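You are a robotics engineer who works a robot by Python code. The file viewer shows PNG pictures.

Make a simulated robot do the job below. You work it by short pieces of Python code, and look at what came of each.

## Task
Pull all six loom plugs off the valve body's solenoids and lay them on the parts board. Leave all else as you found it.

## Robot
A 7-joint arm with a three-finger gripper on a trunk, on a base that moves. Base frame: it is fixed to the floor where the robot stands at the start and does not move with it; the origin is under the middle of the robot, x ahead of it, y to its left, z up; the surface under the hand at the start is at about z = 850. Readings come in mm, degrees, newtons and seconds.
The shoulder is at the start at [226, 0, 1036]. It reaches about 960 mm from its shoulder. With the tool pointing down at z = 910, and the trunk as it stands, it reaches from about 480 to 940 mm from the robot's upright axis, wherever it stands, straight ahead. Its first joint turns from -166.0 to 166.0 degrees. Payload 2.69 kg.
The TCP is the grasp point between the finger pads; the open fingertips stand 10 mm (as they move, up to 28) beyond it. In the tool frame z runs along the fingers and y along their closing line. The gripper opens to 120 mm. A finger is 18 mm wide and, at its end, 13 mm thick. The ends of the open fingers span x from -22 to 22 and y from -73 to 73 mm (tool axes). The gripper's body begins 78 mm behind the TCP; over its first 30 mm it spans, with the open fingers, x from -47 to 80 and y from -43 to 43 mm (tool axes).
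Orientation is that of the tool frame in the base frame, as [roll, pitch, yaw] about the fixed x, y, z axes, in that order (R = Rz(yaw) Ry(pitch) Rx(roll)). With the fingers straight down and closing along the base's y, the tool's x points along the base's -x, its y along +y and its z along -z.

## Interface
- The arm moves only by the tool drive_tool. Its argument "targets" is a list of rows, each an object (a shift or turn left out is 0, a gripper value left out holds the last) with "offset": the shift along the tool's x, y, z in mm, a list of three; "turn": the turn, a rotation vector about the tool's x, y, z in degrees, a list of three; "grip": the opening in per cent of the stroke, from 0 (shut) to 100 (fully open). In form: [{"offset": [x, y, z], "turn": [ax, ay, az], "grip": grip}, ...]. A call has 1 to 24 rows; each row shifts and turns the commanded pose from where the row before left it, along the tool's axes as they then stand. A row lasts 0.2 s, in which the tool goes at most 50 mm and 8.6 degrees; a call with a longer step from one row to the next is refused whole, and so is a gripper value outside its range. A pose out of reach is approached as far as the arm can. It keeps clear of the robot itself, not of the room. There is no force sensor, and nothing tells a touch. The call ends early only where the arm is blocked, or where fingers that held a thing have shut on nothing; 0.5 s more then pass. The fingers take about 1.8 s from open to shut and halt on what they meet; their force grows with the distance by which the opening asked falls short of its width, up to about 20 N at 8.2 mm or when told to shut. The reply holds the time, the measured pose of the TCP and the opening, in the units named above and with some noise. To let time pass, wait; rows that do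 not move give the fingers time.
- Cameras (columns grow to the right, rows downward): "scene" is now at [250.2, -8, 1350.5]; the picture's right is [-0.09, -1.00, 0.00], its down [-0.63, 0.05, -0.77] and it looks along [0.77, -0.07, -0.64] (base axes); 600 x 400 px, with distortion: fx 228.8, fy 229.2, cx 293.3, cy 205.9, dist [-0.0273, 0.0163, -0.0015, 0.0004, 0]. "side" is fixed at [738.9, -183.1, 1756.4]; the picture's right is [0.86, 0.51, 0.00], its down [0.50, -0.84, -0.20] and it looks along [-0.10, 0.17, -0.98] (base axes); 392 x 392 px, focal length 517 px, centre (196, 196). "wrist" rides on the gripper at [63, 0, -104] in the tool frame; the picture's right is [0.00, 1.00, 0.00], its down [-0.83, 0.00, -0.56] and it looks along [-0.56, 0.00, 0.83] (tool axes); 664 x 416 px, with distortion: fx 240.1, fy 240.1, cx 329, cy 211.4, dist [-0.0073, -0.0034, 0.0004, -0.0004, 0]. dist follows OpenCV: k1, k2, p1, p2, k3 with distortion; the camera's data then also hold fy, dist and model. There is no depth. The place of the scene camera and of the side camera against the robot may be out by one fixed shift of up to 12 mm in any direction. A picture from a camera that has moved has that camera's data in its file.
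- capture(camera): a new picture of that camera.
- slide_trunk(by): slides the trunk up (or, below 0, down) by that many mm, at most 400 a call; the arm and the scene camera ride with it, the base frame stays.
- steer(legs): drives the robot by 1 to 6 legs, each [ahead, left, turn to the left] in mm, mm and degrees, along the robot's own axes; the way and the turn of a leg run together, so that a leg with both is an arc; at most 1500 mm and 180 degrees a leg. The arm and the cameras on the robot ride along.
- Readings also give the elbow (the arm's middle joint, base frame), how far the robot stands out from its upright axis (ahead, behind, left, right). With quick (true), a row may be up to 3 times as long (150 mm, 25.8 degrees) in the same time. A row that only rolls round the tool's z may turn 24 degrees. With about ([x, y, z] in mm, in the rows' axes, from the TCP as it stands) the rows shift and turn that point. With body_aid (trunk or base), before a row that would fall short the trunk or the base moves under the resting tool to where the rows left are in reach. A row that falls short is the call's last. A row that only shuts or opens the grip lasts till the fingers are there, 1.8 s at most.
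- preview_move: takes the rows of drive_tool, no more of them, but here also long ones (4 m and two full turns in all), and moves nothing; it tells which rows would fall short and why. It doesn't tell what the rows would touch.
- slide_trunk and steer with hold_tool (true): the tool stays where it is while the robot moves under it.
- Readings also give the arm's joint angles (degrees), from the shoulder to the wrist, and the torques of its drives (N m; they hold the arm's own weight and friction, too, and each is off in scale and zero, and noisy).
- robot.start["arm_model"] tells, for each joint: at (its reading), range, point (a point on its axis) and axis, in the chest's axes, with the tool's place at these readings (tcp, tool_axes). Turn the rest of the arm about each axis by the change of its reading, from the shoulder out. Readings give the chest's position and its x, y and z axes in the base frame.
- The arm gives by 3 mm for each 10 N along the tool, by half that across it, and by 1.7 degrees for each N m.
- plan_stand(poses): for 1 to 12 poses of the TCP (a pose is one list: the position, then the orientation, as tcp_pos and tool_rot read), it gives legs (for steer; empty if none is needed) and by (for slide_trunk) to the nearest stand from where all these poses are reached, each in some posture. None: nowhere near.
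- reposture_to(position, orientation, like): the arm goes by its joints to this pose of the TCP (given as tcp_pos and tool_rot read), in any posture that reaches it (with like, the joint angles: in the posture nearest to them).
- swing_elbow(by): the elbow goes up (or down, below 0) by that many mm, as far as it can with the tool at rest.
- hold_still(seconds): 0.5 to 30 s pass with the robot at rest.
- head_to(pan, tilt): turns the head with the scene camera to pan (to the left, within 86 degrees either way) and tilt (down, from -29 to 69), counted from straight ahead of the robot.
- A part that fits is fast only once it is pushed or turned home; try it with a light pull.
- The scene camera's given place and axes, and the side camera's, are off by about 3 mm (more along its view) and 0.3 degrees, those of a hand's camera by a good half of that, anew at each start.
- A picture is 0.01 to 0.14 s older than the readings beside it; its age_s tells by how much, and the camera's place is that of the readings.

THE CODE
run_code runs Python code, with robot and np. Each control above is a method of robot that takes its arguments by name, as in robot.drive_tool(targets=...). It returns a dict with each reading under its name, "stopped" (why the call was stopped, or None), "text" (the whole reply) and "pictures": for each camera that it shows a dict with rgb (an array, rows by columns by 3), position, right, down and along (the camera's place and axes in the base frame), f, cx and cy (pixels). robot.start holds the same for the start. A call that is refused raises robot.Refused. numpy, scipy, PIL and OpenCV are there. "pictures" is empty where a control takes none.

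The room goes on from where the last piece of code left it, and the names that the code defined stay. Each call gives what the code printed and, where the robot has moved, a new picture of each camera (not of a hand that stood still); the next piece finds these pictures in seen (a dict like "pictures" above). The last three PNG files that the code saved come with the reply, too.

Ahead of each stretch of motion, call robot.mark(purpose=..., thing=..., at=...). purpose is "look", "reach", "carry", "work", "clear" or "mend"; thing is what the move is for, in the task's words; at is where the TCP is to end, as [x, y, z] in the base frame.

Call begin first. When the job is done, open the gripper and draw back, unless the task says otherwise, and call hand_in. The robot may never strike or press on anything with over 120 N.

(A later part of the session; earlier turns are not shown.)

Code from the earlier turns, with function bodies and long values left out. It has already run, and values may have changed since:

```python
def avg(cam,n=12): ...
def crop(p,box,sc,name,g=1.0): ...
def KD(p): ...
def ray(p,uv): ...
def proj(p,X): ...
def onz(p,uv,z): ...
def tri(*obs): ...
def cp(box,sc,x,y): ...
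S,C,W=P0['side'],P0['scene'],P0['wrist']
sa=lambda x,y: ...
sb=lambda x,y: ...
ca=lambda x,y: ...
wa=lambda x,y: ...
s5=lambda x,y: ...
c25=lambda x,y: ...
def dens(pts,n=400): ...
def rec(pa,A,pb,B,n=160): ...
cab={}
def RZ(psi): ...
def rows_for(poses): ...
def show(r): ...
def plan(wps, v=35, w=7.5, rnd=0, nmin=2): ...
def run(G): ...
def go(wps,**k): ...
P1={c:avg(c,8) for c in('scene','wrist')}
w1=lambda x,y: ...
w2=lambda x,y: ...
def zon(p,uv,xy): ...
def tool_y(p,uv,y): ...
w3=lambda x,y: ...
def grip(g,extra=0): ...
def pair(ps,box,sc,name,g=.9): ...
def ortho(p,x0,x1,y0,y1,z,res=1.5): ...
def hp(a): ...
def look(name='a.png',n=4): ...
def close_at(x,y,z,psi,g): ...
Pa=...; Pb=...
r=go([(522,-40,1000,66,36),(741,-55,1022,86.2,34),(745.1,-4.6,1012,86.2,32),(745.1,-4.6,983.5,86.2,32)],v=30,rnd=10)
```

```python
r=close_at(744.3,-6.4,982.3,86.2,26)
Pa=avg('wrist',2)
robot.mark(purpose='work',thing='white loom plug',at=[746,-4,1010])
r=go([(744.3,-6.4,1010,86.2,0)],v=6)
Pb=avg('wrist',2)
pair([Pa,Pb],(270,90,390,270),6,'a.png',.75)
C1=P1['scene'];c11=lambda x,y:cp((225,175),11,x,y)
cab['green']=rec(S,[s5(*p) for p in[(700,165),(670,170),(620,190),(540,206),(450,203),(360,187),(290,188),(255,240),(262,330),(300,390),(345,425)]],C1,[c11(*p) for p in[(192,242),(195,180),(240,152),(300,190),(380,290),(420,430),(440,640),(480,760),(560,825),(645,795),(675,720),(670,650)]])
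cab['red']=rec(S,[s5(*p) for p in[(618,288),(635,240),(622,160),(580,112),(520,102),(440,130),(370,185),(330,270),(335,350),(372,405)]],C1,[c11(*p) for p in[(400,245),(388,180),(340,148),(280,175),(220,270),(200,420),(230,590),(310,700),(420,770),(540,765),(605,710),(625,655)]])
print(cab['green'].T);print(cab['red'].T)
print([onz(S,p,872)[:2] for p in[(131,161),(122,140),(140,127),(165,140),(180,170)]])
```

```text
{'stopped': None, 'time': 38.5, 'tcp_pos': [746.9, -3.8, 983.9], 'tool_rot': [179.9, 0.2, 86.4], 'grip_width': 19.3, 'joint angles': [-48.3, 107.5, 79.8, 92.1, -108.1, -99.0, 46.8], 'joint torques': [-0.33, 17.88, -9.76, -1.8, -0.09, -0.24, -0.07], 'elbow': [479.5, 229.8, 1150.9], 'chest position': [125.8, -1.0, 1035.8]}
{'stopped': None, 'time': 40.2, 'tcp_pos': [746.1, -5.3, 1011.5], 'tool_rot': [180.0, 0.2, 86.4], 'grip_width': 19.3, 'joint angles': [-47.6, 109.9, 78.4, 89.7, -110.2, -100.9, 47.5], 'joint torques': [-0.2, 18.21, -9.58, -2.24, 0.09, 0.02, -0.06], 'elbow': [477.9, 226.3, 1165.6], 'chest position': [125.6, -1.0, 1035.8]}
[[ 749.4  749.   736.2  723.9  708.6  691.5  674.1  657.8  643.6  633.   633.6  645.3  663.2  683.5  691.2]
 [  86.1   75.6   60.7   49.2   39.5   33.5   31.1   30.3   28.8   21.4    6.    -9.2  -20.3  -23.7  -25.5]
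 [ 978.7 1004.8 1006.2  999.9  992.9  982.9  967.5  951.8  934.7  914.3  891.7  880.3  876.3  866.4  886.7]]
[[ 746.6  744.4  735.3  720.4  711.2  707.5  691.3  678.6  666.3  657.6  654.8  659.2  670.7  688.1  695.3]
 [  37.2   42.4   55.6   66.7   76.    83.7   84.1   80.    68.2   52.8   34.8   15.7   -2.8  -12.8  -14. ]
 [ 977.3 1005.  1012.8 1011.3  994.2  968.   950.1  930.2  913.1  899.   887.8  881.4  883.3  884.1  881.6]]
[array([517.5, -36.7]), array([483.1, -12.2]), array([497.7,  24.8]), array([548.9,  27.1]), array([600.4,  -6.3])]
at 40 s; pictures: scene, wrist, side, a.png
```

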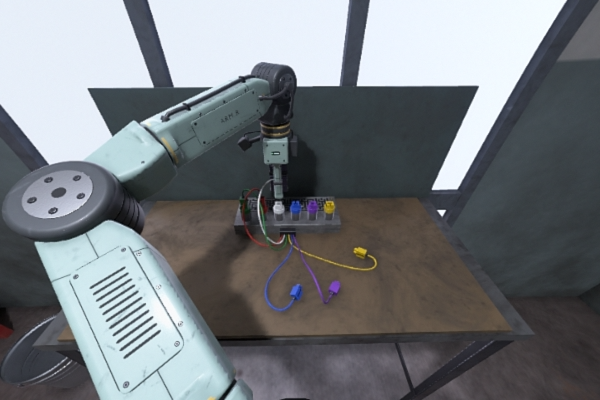

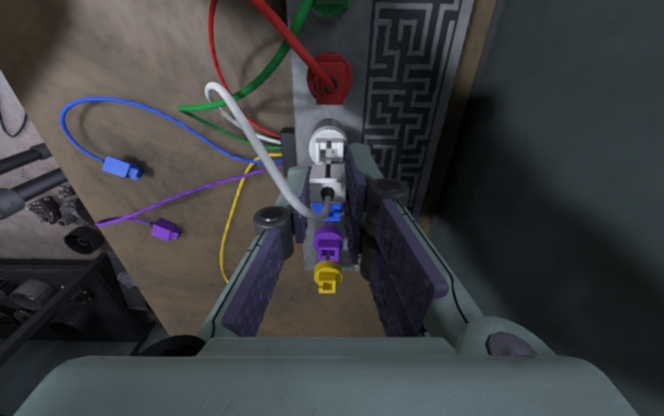

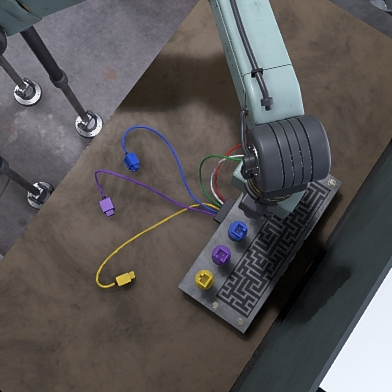

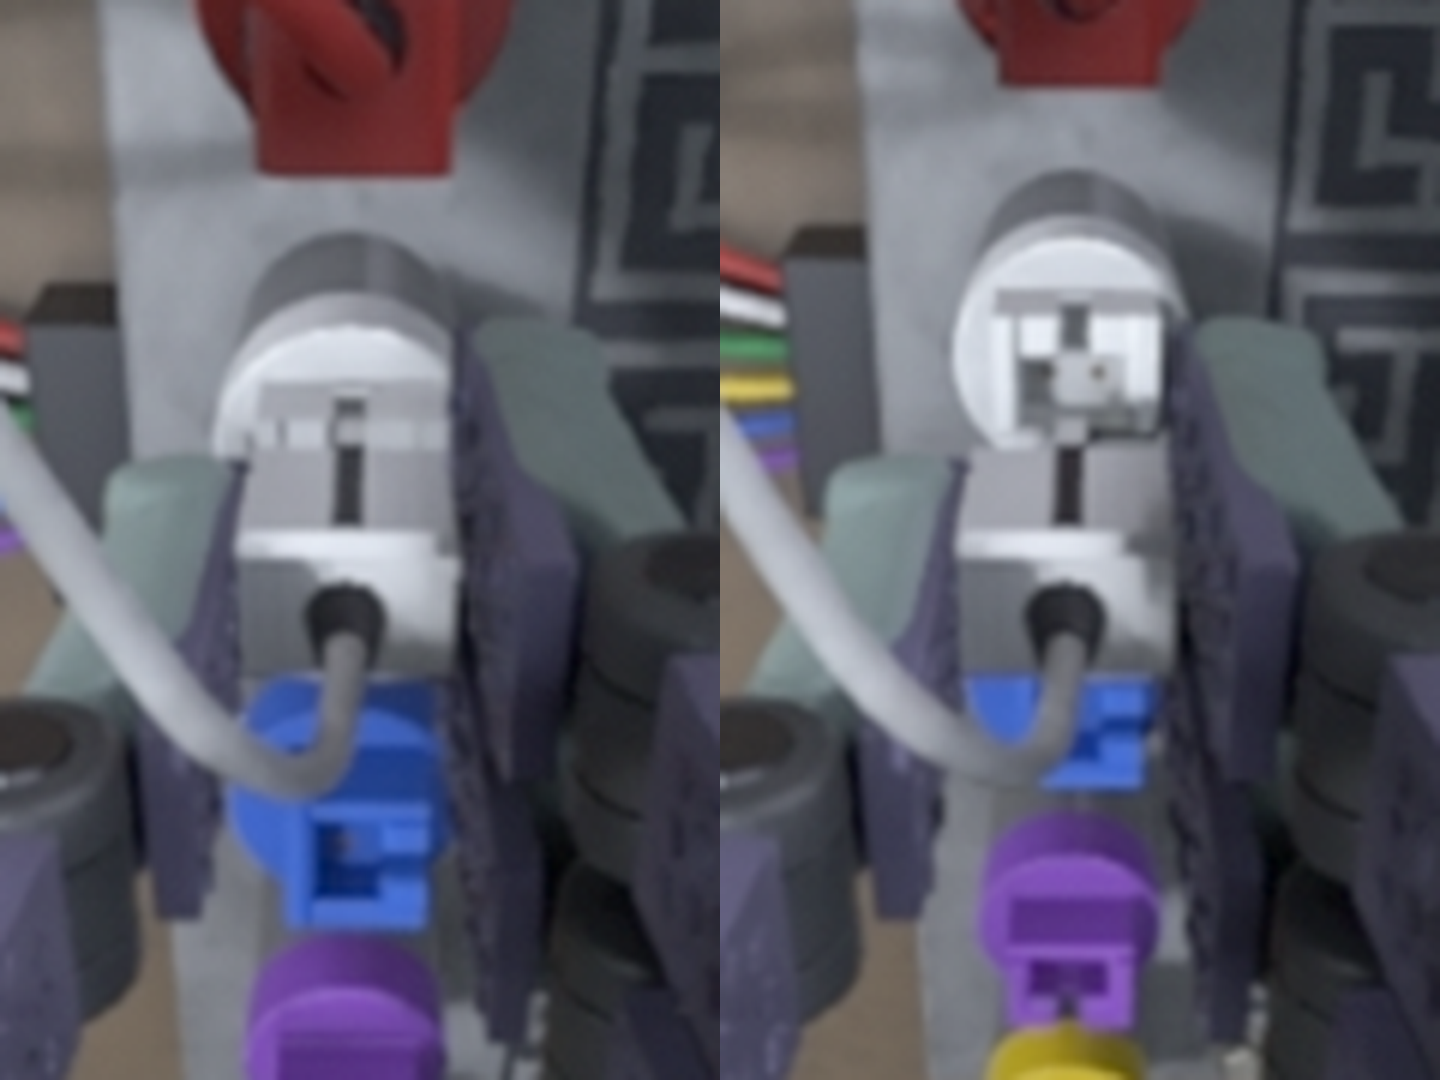

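```python
robot.mark(purpose='carry',thing='white loom plug',at=[570,135,903])
r=go([(675,10,1026,76,0),(615,85,1015,55,0),(570,135,960,38,0),(570,135,904,38,0)],v=28,rnd=14)
Pa=avg('wrist',2)
if not r['stopped']:
    robot.mark(purpose='clear',thing='white loom plug',at=[570,135,990])
    r=grip(38)
    Pb=avg('wrist',2)
    pair([Pa,Pb],(250,60,410,270),5,'a.png')
```

```text
{'stopped': None, 'time': 43.3, 'tcp_pos': [570.4, 134.5, 902.6], 'tool_rot': [179.8, 0.0, 38.0], 'grip_width': 19.3, 'joint angles': [-86.6, 99.5, 77.5, 127.3, -105.3, -93.9, 99.8], 'joint torques': [0.37, 13.82, -8.71, -1.89, 0.09, -0.05, -0.03], 'elbow': [280.4, 348.6, 1102.8], 'chest position': [126.1, 0.1, 1036.5]}
{'stopped': None, 'time': 44.0, 'tcp_pos': [570.5, 134.6, 902.5], 'tool_rot': [179.8, 0.0, 38.0], 'grip_width': 45.1, 'joint angles': [-86.6, 99.5, 77.5, 127.3, -105.3, -93.9, 99.8], 'joint torques': [0.32, 14.17, -8.92, -1.39, 0.07, 0.05, -0.03], 'elbow': [280.4, 348.6, 1102.8], 'chest position': [126.2, 0.1, 1036.5]}
at 44 s; pictures: scene, wrist, side, a.png
```

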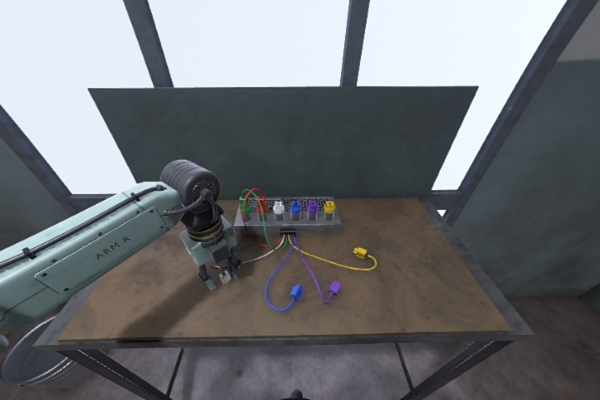

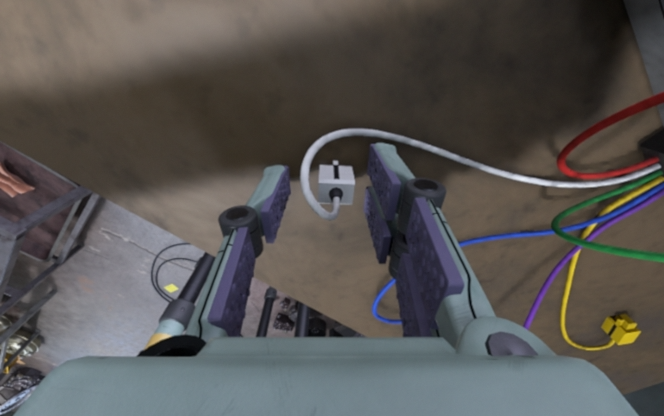

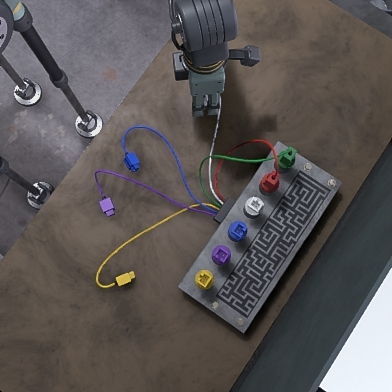

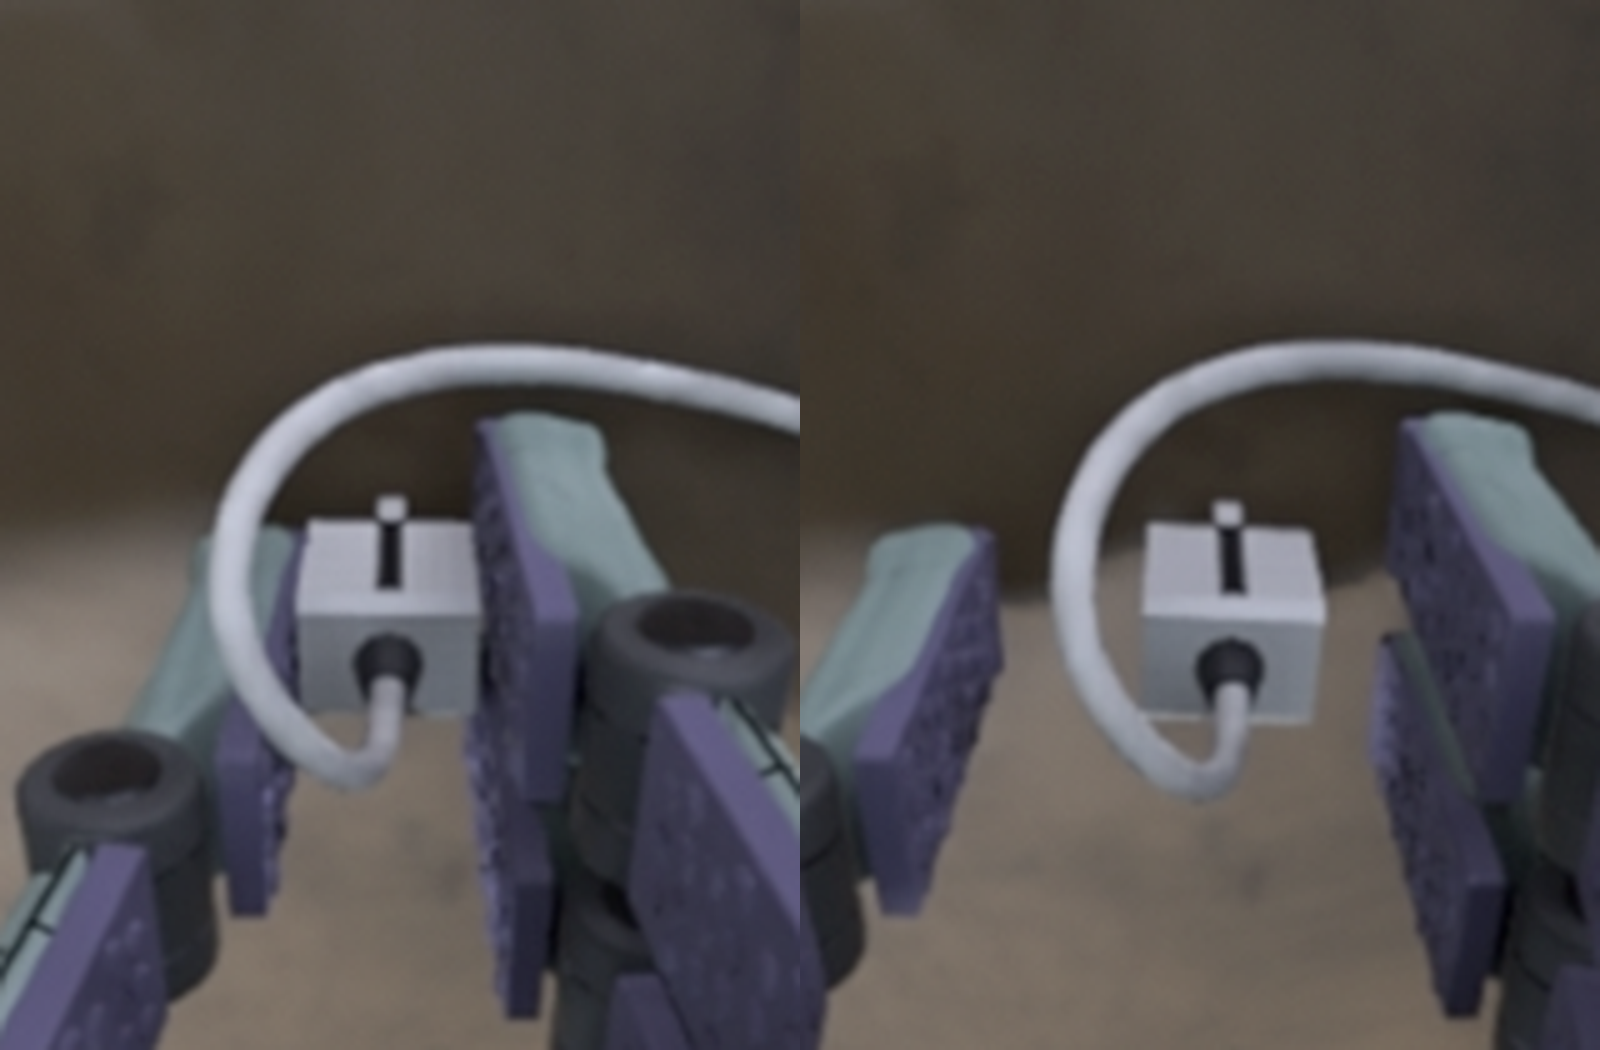

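```python
robot.mark(purpose='carry',thing='white loom plug',at=[552,158,985])
r=go([(551,159,906,38,38),(551,159,985,40,38)],v=18,rnd=5)
Pb=avg('wrist',2);crop(Pb,(200,40,460,260),5,'a.png',.75)
```

```text
{'stopped': None, 'time': 45.9, 'tcp_pos': [552.3, 161.3, 985.8], 'tool_rot': [179.9, -0.2, 39.8], 'grip_width': 45.1, 'joint angles': [-91.0, 104.1, 66.7, 122.6, -114.7, -101.0, 103.2], 'joint torques': [0.43, 13.86, -8.43, -3.22, -0.03, -0.03, -0.02], 'elbow': [254.3, 345.3, 1136.4], 'chest position': [125.4, 0.4, 1036.1]}
at 46 s; pictures: scene, wrist, side, a.png
```

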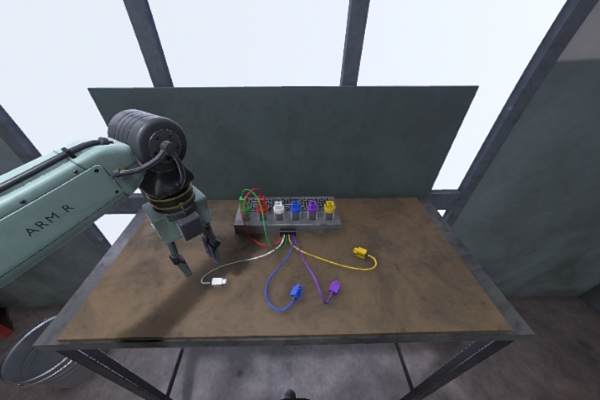

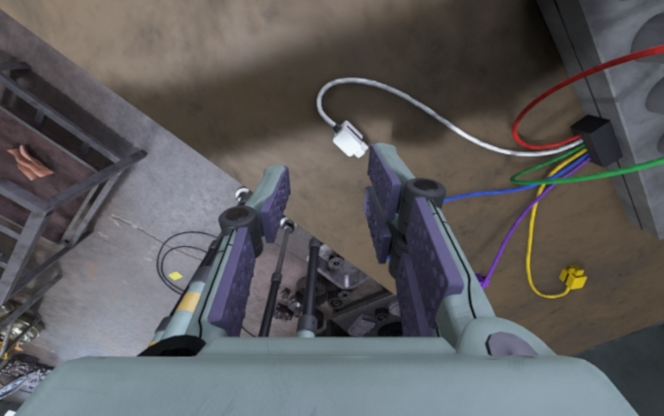

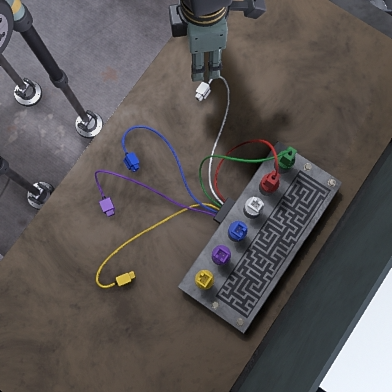

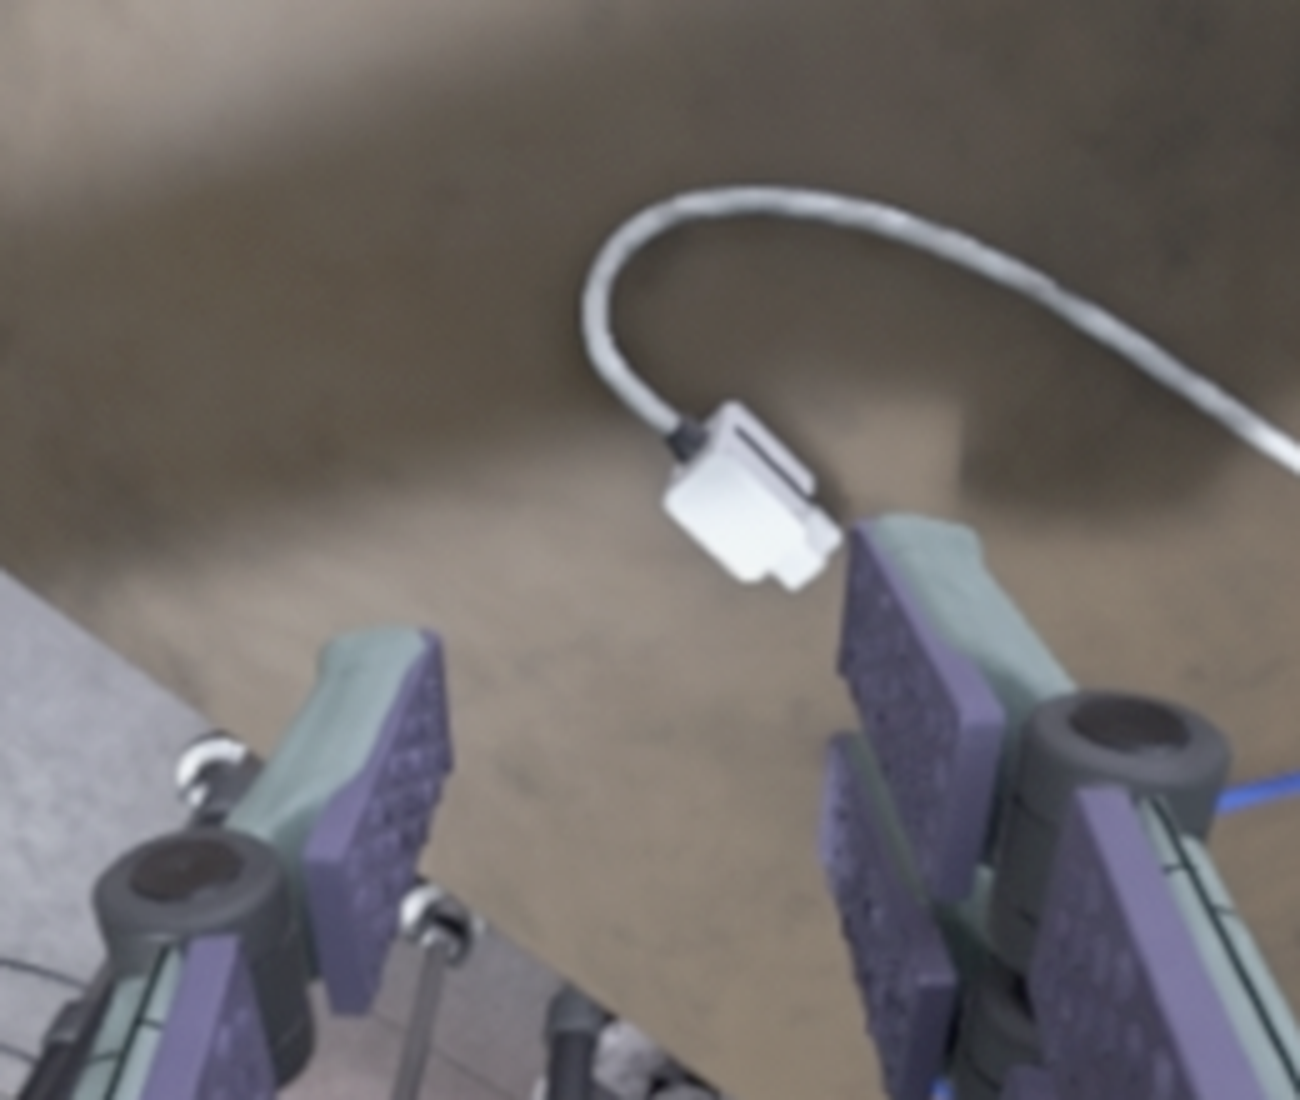

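```python
robot.mark(purpose='reach',thing='red loom plug',at=[749,43,982])
r=go([(655,10,1042,70,32),(744,-14,1020,86.2,27),(747.4,39.8,996,86.2,26),(747.4,39.8,982,86.2,26)],v=27,rnd=7)
W8=look()
```

```text
{'stopped': None, 'time': 49.3, 'tcp_pos': [745.6, 39.4, 982.0], 'tool_rot': [-179.8, 0.0, 86.3], 'grip_width': 30.5, 'joint angles': [-53.0, 110.2, 82.7, 91.3, -110.5, -96.5, 52.9], 'joint torques': [0.59, 18.86, -9.33, -2.52, 0.03, 0.03, -0.06], 'elbow': [456.6, 248.5, 1162.5], 'chest position': [126.5, -0.3, 1035.1]}
at 49 s; pictures: scene, wrist, side, a.png
```

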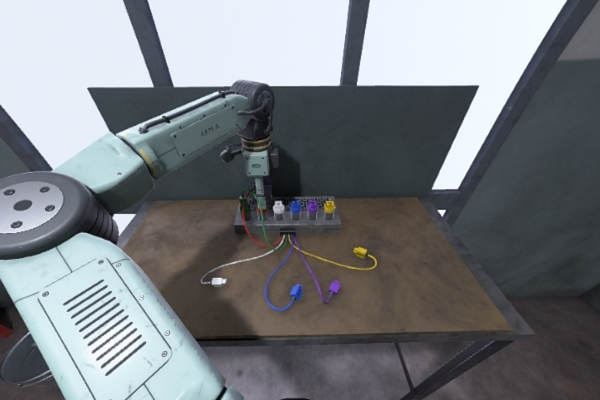

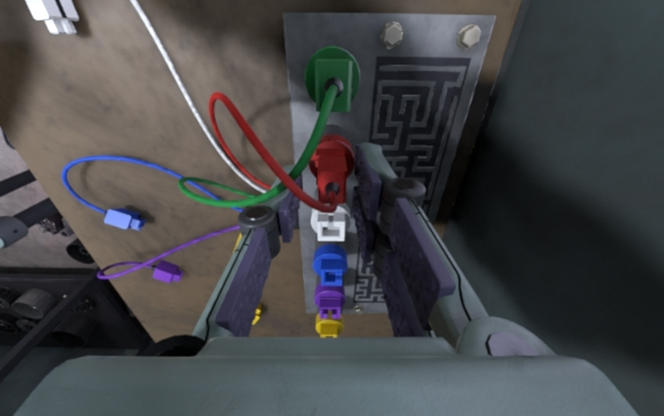

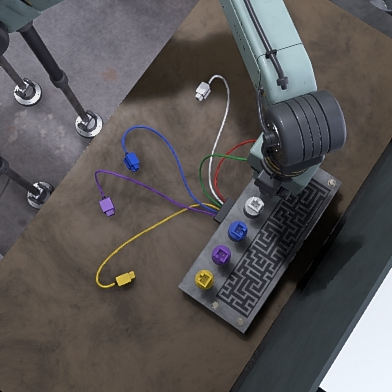

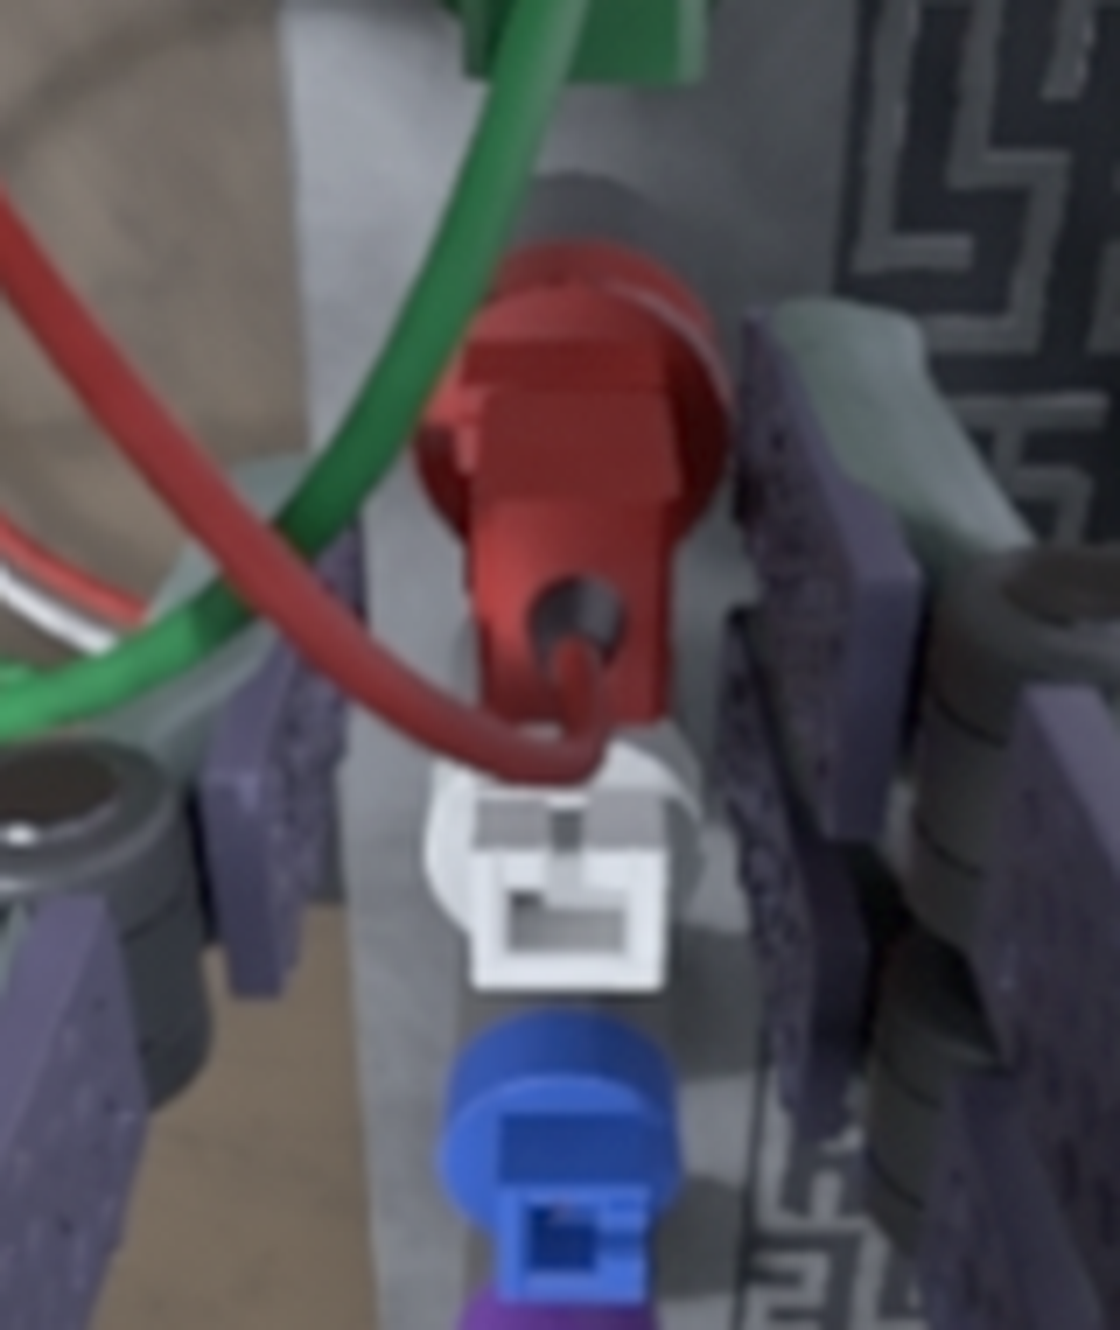

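```python
r=close_at(749.3,41.6,981.5,86.2,22)
Pa=avg('wrist',2)
robot.mark(purpose='work',thing='red loom plug',at=[749,42,1010])
r=go([(749.3,41.6,1010,86.2,0)],v=6)
Pb=avg('wrist',2)
pair([Pa,Pb],(270,90,390,270),6,'a.png',.75)
print([onz(S,p,872)[:2] for p in[(202,91),(218,76),(228,95),(220,130)]])
```

```text
{'stopped': None, 'time': 50.2, 'tcp_pos': [749.7, 41.7, 980.6], 'tool_rot': [-179.9, 0.0, 86.3], 'grip_width': 15.3, 'joint angles': [-52.8, 110.1, 82.8, 90.8, -110.4, -96.7, 53.3], 'joint torques': [0.38, 18.38, -9.54, -2.71, -0.04, -0.08, -0.02], 'elbow': [456.4, 246.9, 1163.7], 'chest position': [126.4, -0.3, 1035.1]}
{'stopped': None, 'time': 51.9, 'tcp_pos': [750.1, 42.3, 1009.5], 'tool_rot': [-179.9, 0.0, 86.2], 'grip_width': 15.3, 'joint angles': [-52.1, 111.5, 80.6, 88.0, -111.5, -99.6, 54.3], 'joint torques': [0.72, 19.3, -9.47, -2.89, 0.06, -0.13, -0.07], 'elbow': [459.2, 239.8, 1172.2], 'chest position': [126.4, -0.3, 1035.1]}
[array([558.1, 140.8]), array([568.4, 180.9]), array([602.6, 158.4]), array([623.7,  93.5])]
at 52 s; pictures: scene, wrist, side, a.png
```

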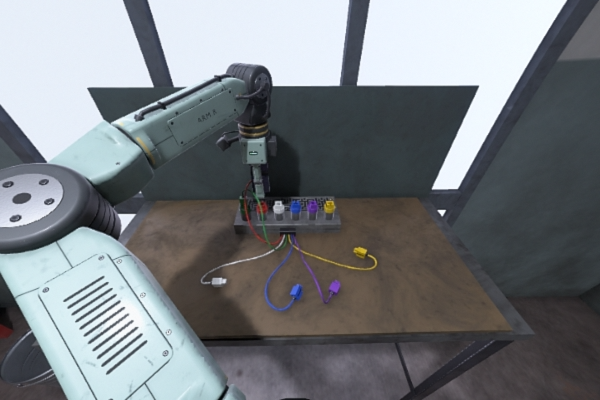

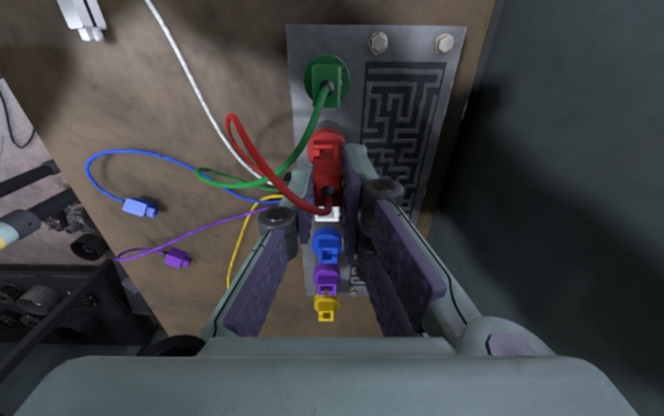

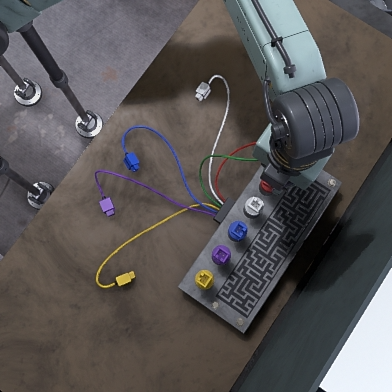

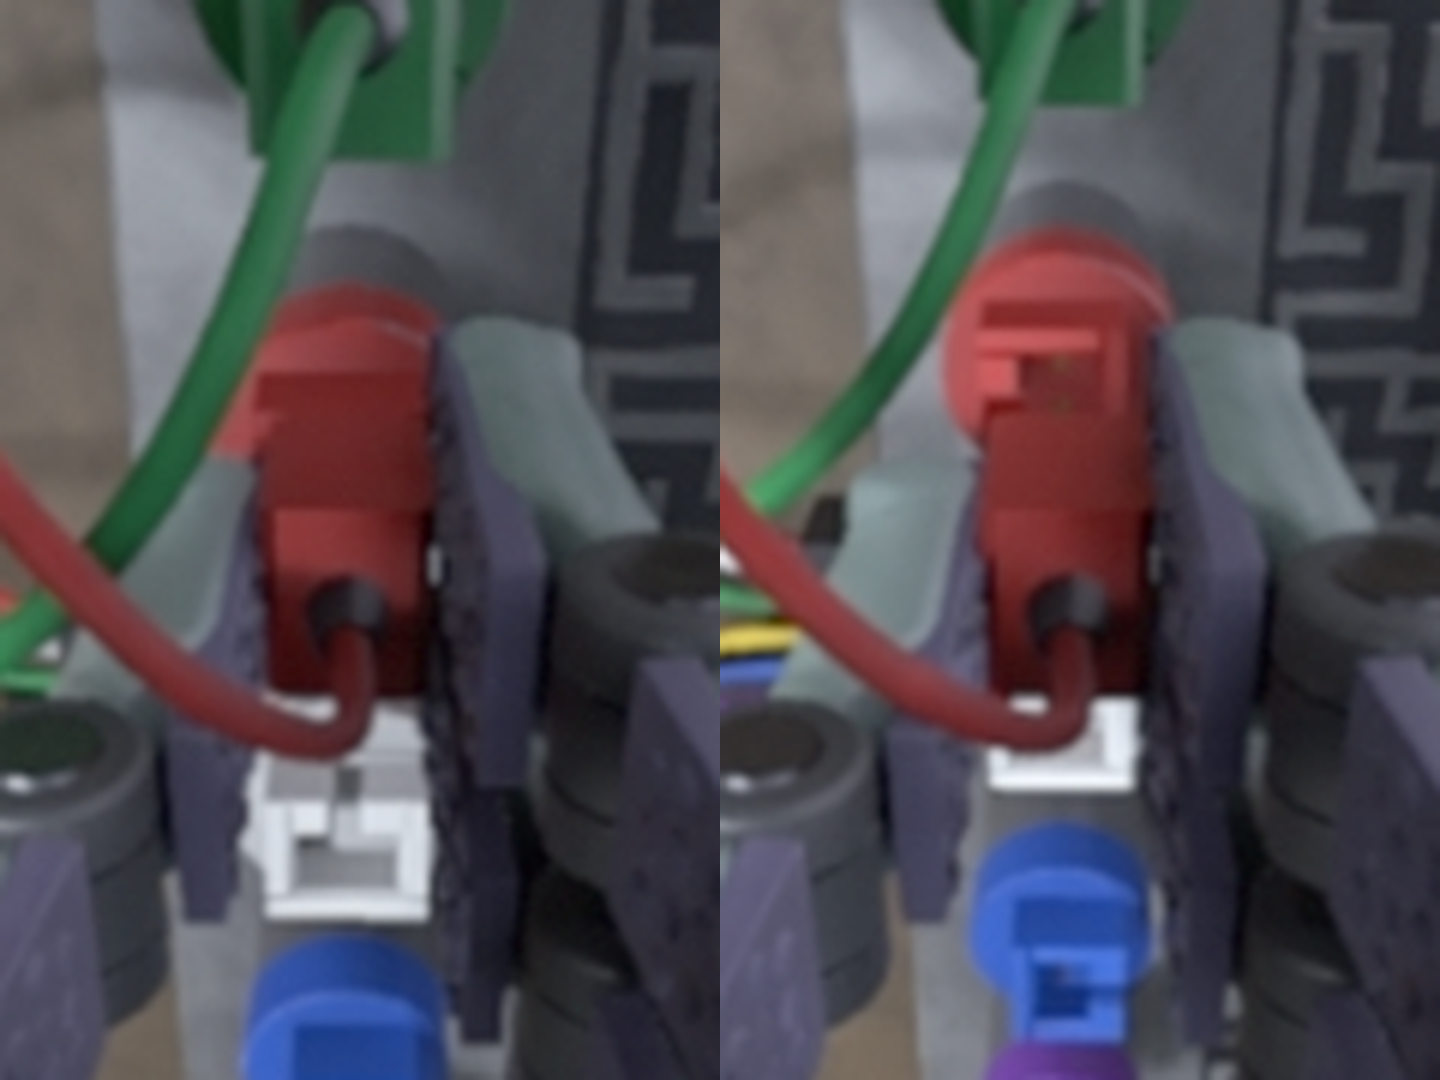

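```python
robot.mark(purpose='carry',thing='red loom plug',at=[655,172,902])
r=go([(745,42,1045,84,0),(690,75,1042,62,0),(655,172,965,30,0),(655,172,903.5,30,0)],v=26,rnd=10)
Pa=avg('wrist',2)
if not r['stopped']:
    robot.mark(purpose='clear',thing='red loom plug',at=[655,172,990])
    r=grip(38)
    Pb=avg('wrist',2)
    pair([Pa,Pb],(250,60,410,270),5,'a.png')
```

```text
{'stopped': None, 'time': 55.1, 'tcp_pos': [654.7, 174.5, 902.9], 'tool_rot': [-179.8, 0.0, 30.1], 'grip_width': 15.3, 'joint angles': [-77.4, 98.0, 80.3, 109.3, -100.7, -96.5, 116.8], 'joint torques': [0.59, 16.8, -9.86, -0.95, 0.09, 0.05, -0.01], 'elbow': [339.5, 339.9, 1093.2], 'chest position': [125.4, -0.2, 1036.8]}
{'stopped': None, 'time': 55.9, 'tcp_pos': [654.9, 174.2, 902.8], 'tool_rot': [-179.8, 0.0, 30.1], 'grip_width': 45.1, 'joint angles': [-77.4, 98.0, 80.3, 109.3, -100.7, -96.5, 116.7], 'joint torques': [0.31, 16.82, -9.7, -1.25, 0.04, -0.03, -0.01], 'elbow': [337.7, 336.4, 1093.3], 'chest position': [125.5, -0.2, 1036.8]}
at 56 s; pictures: scene, wrist, side, a.png
```

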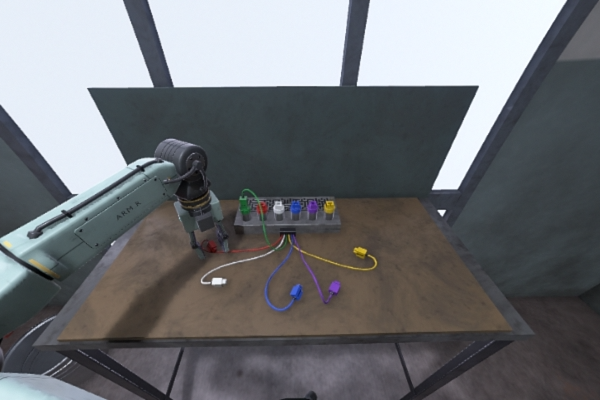

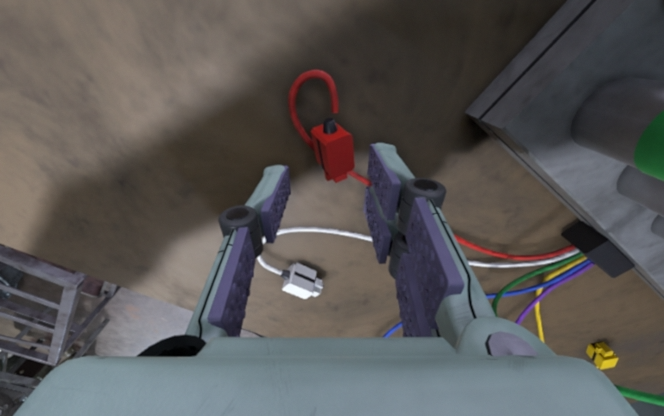

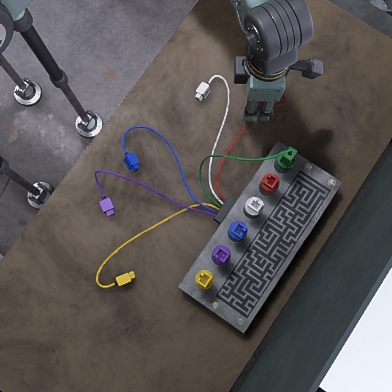

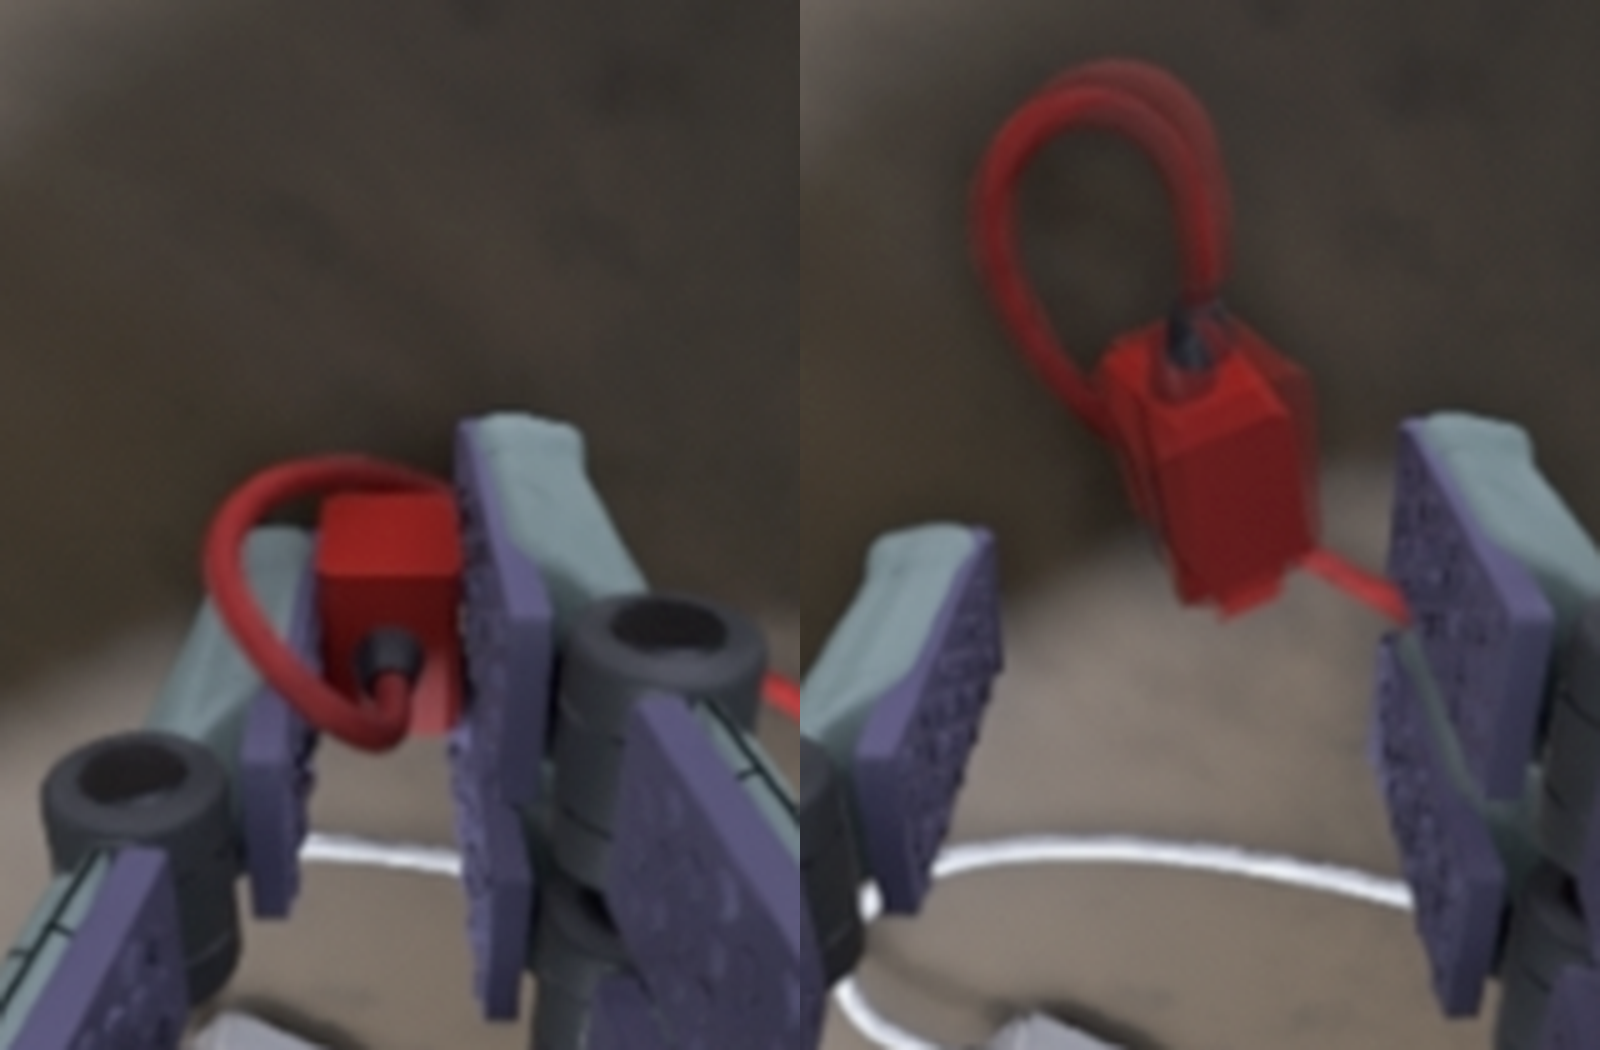

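```python
import time
L=[]
for i in range(4):
    L.append(robot.capture(camera='wrist')['pictures']['wrist']);time.sleep(.5)
pair(L,(280,55,385,205),4.5,'a.png',.6)
Pc=avg('scene',6);crop(Pc,(180,220,250,270),16,'b.png',.6)
Pw=avg('wrist',6);crop(Pw,(270,55,395,205),8,'c.png',.55)
```

```text
at 56 s; pictures: a.png, b.png, c.png
```

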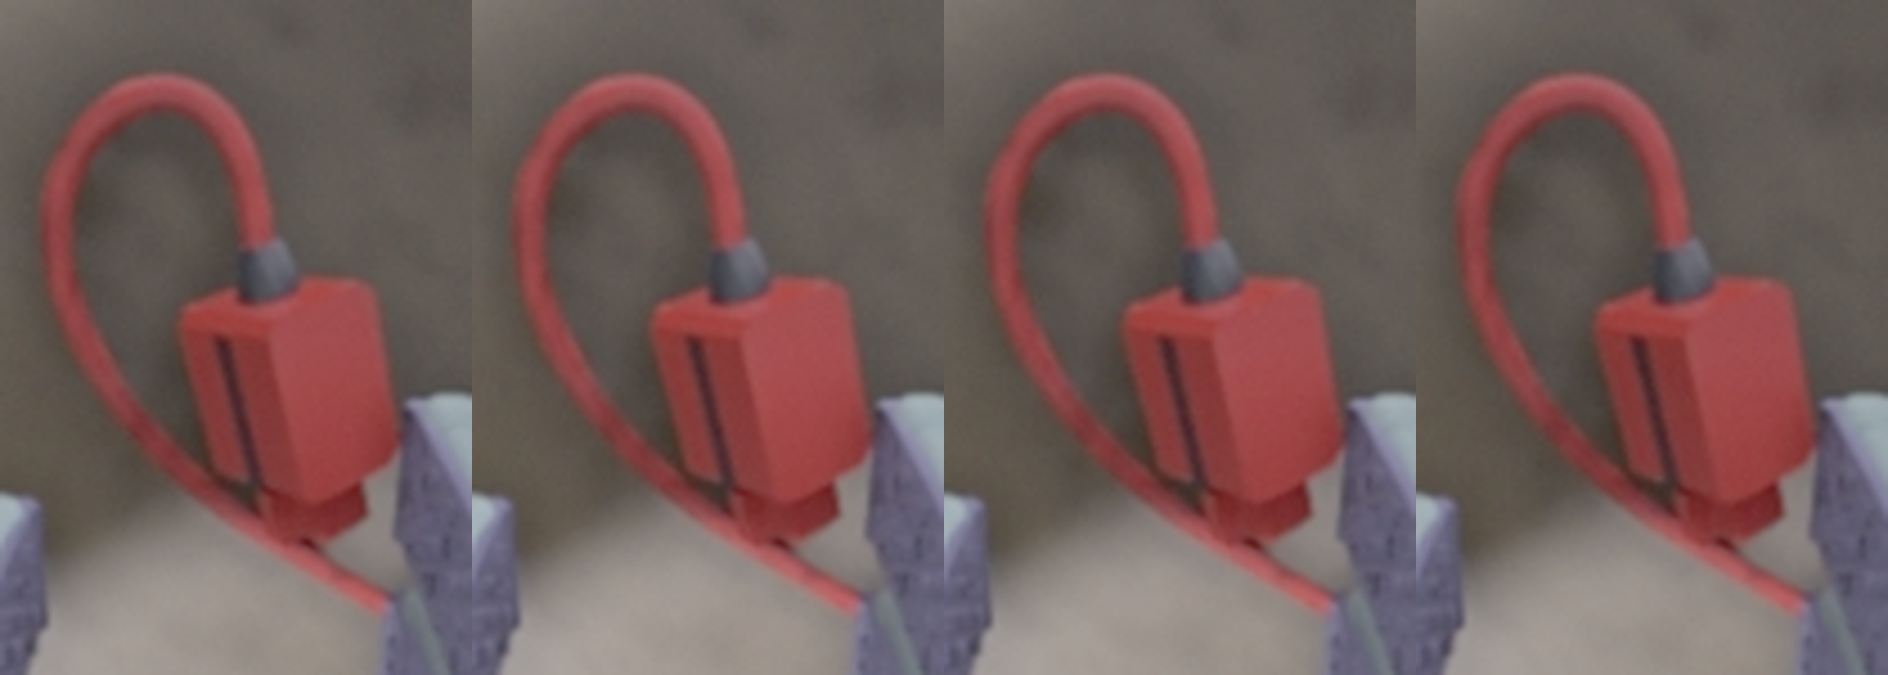

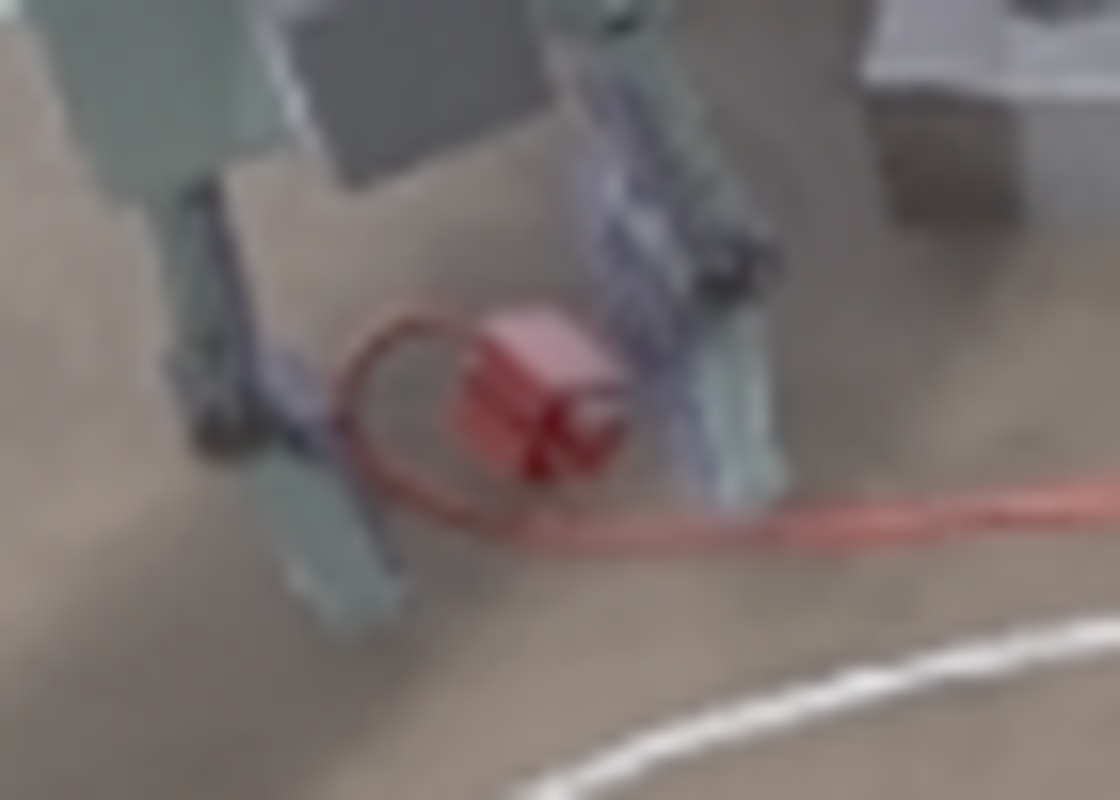

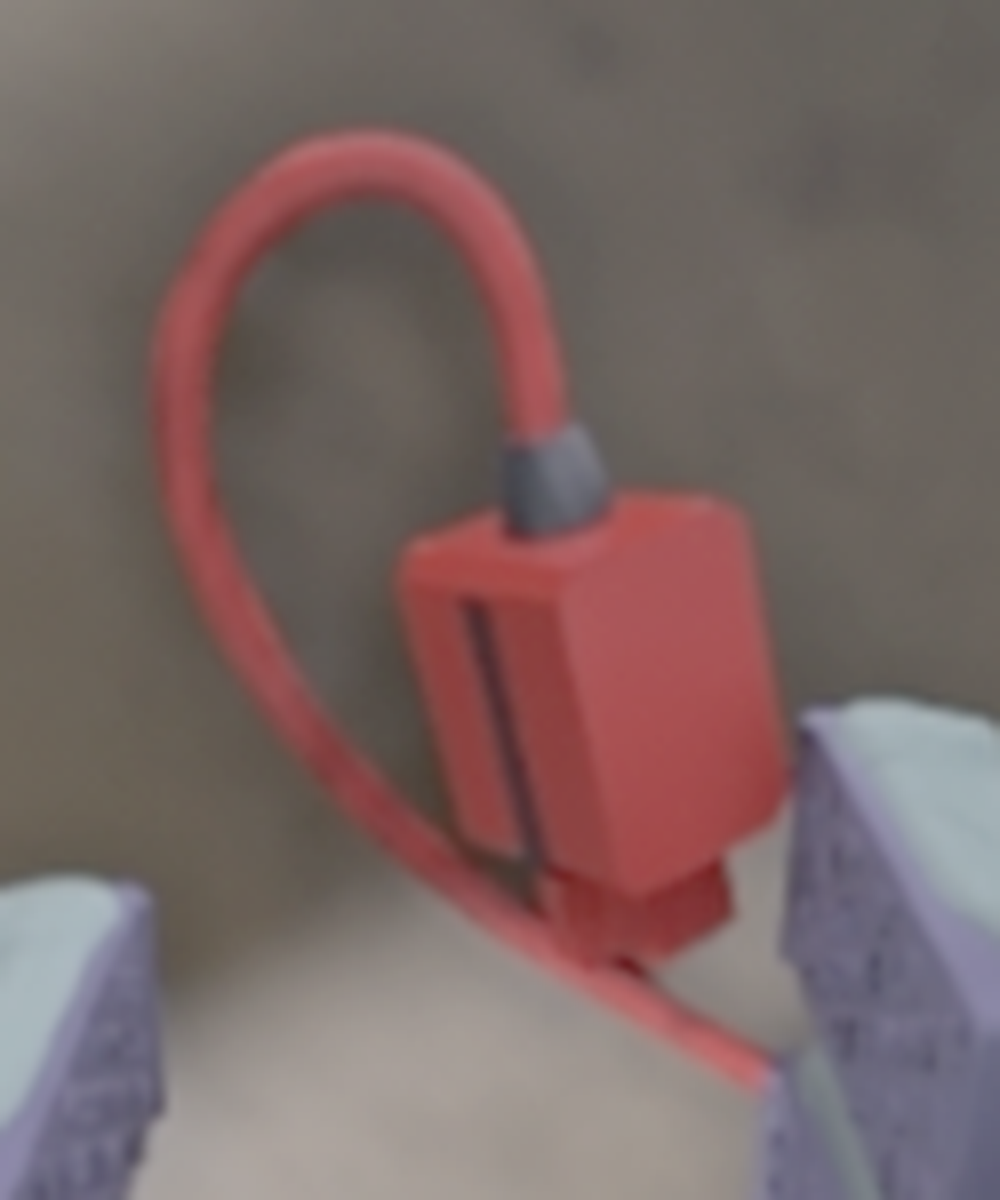

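```python
robot.mark(purpose='reach',thing='green loom plug',at=[753,89,981])
r=go([(655,171,985,36,38),(745,135,1018,82,32),(752.2,88.5,1008,86.2,30),(752.2,88.5,982,86.2,30)],v=28,rnd=9)
W9=look()
```

```text
{'stopped': None, 'time': 59.3, 'tcp_pos': [755.1, 90.7, 982.0], 'tool_rot': [-179.9, -0.1, 86.3], 'grip_width': 36.6, 'joint angles': [-56.5, 110.6, 84.2, 88.2, -110.5, -96.3, 59.9], 'joint torques': [-0.04, 18.91, -9.63, -2.83, 0.03, 0.03, 0.02], 'elbow': [441.0, 258.9, 1165.5], 'chest position': [125.5, -0.2, 1036.8]}
at 59 s; pictures: scene, wrist, side, a.png
```

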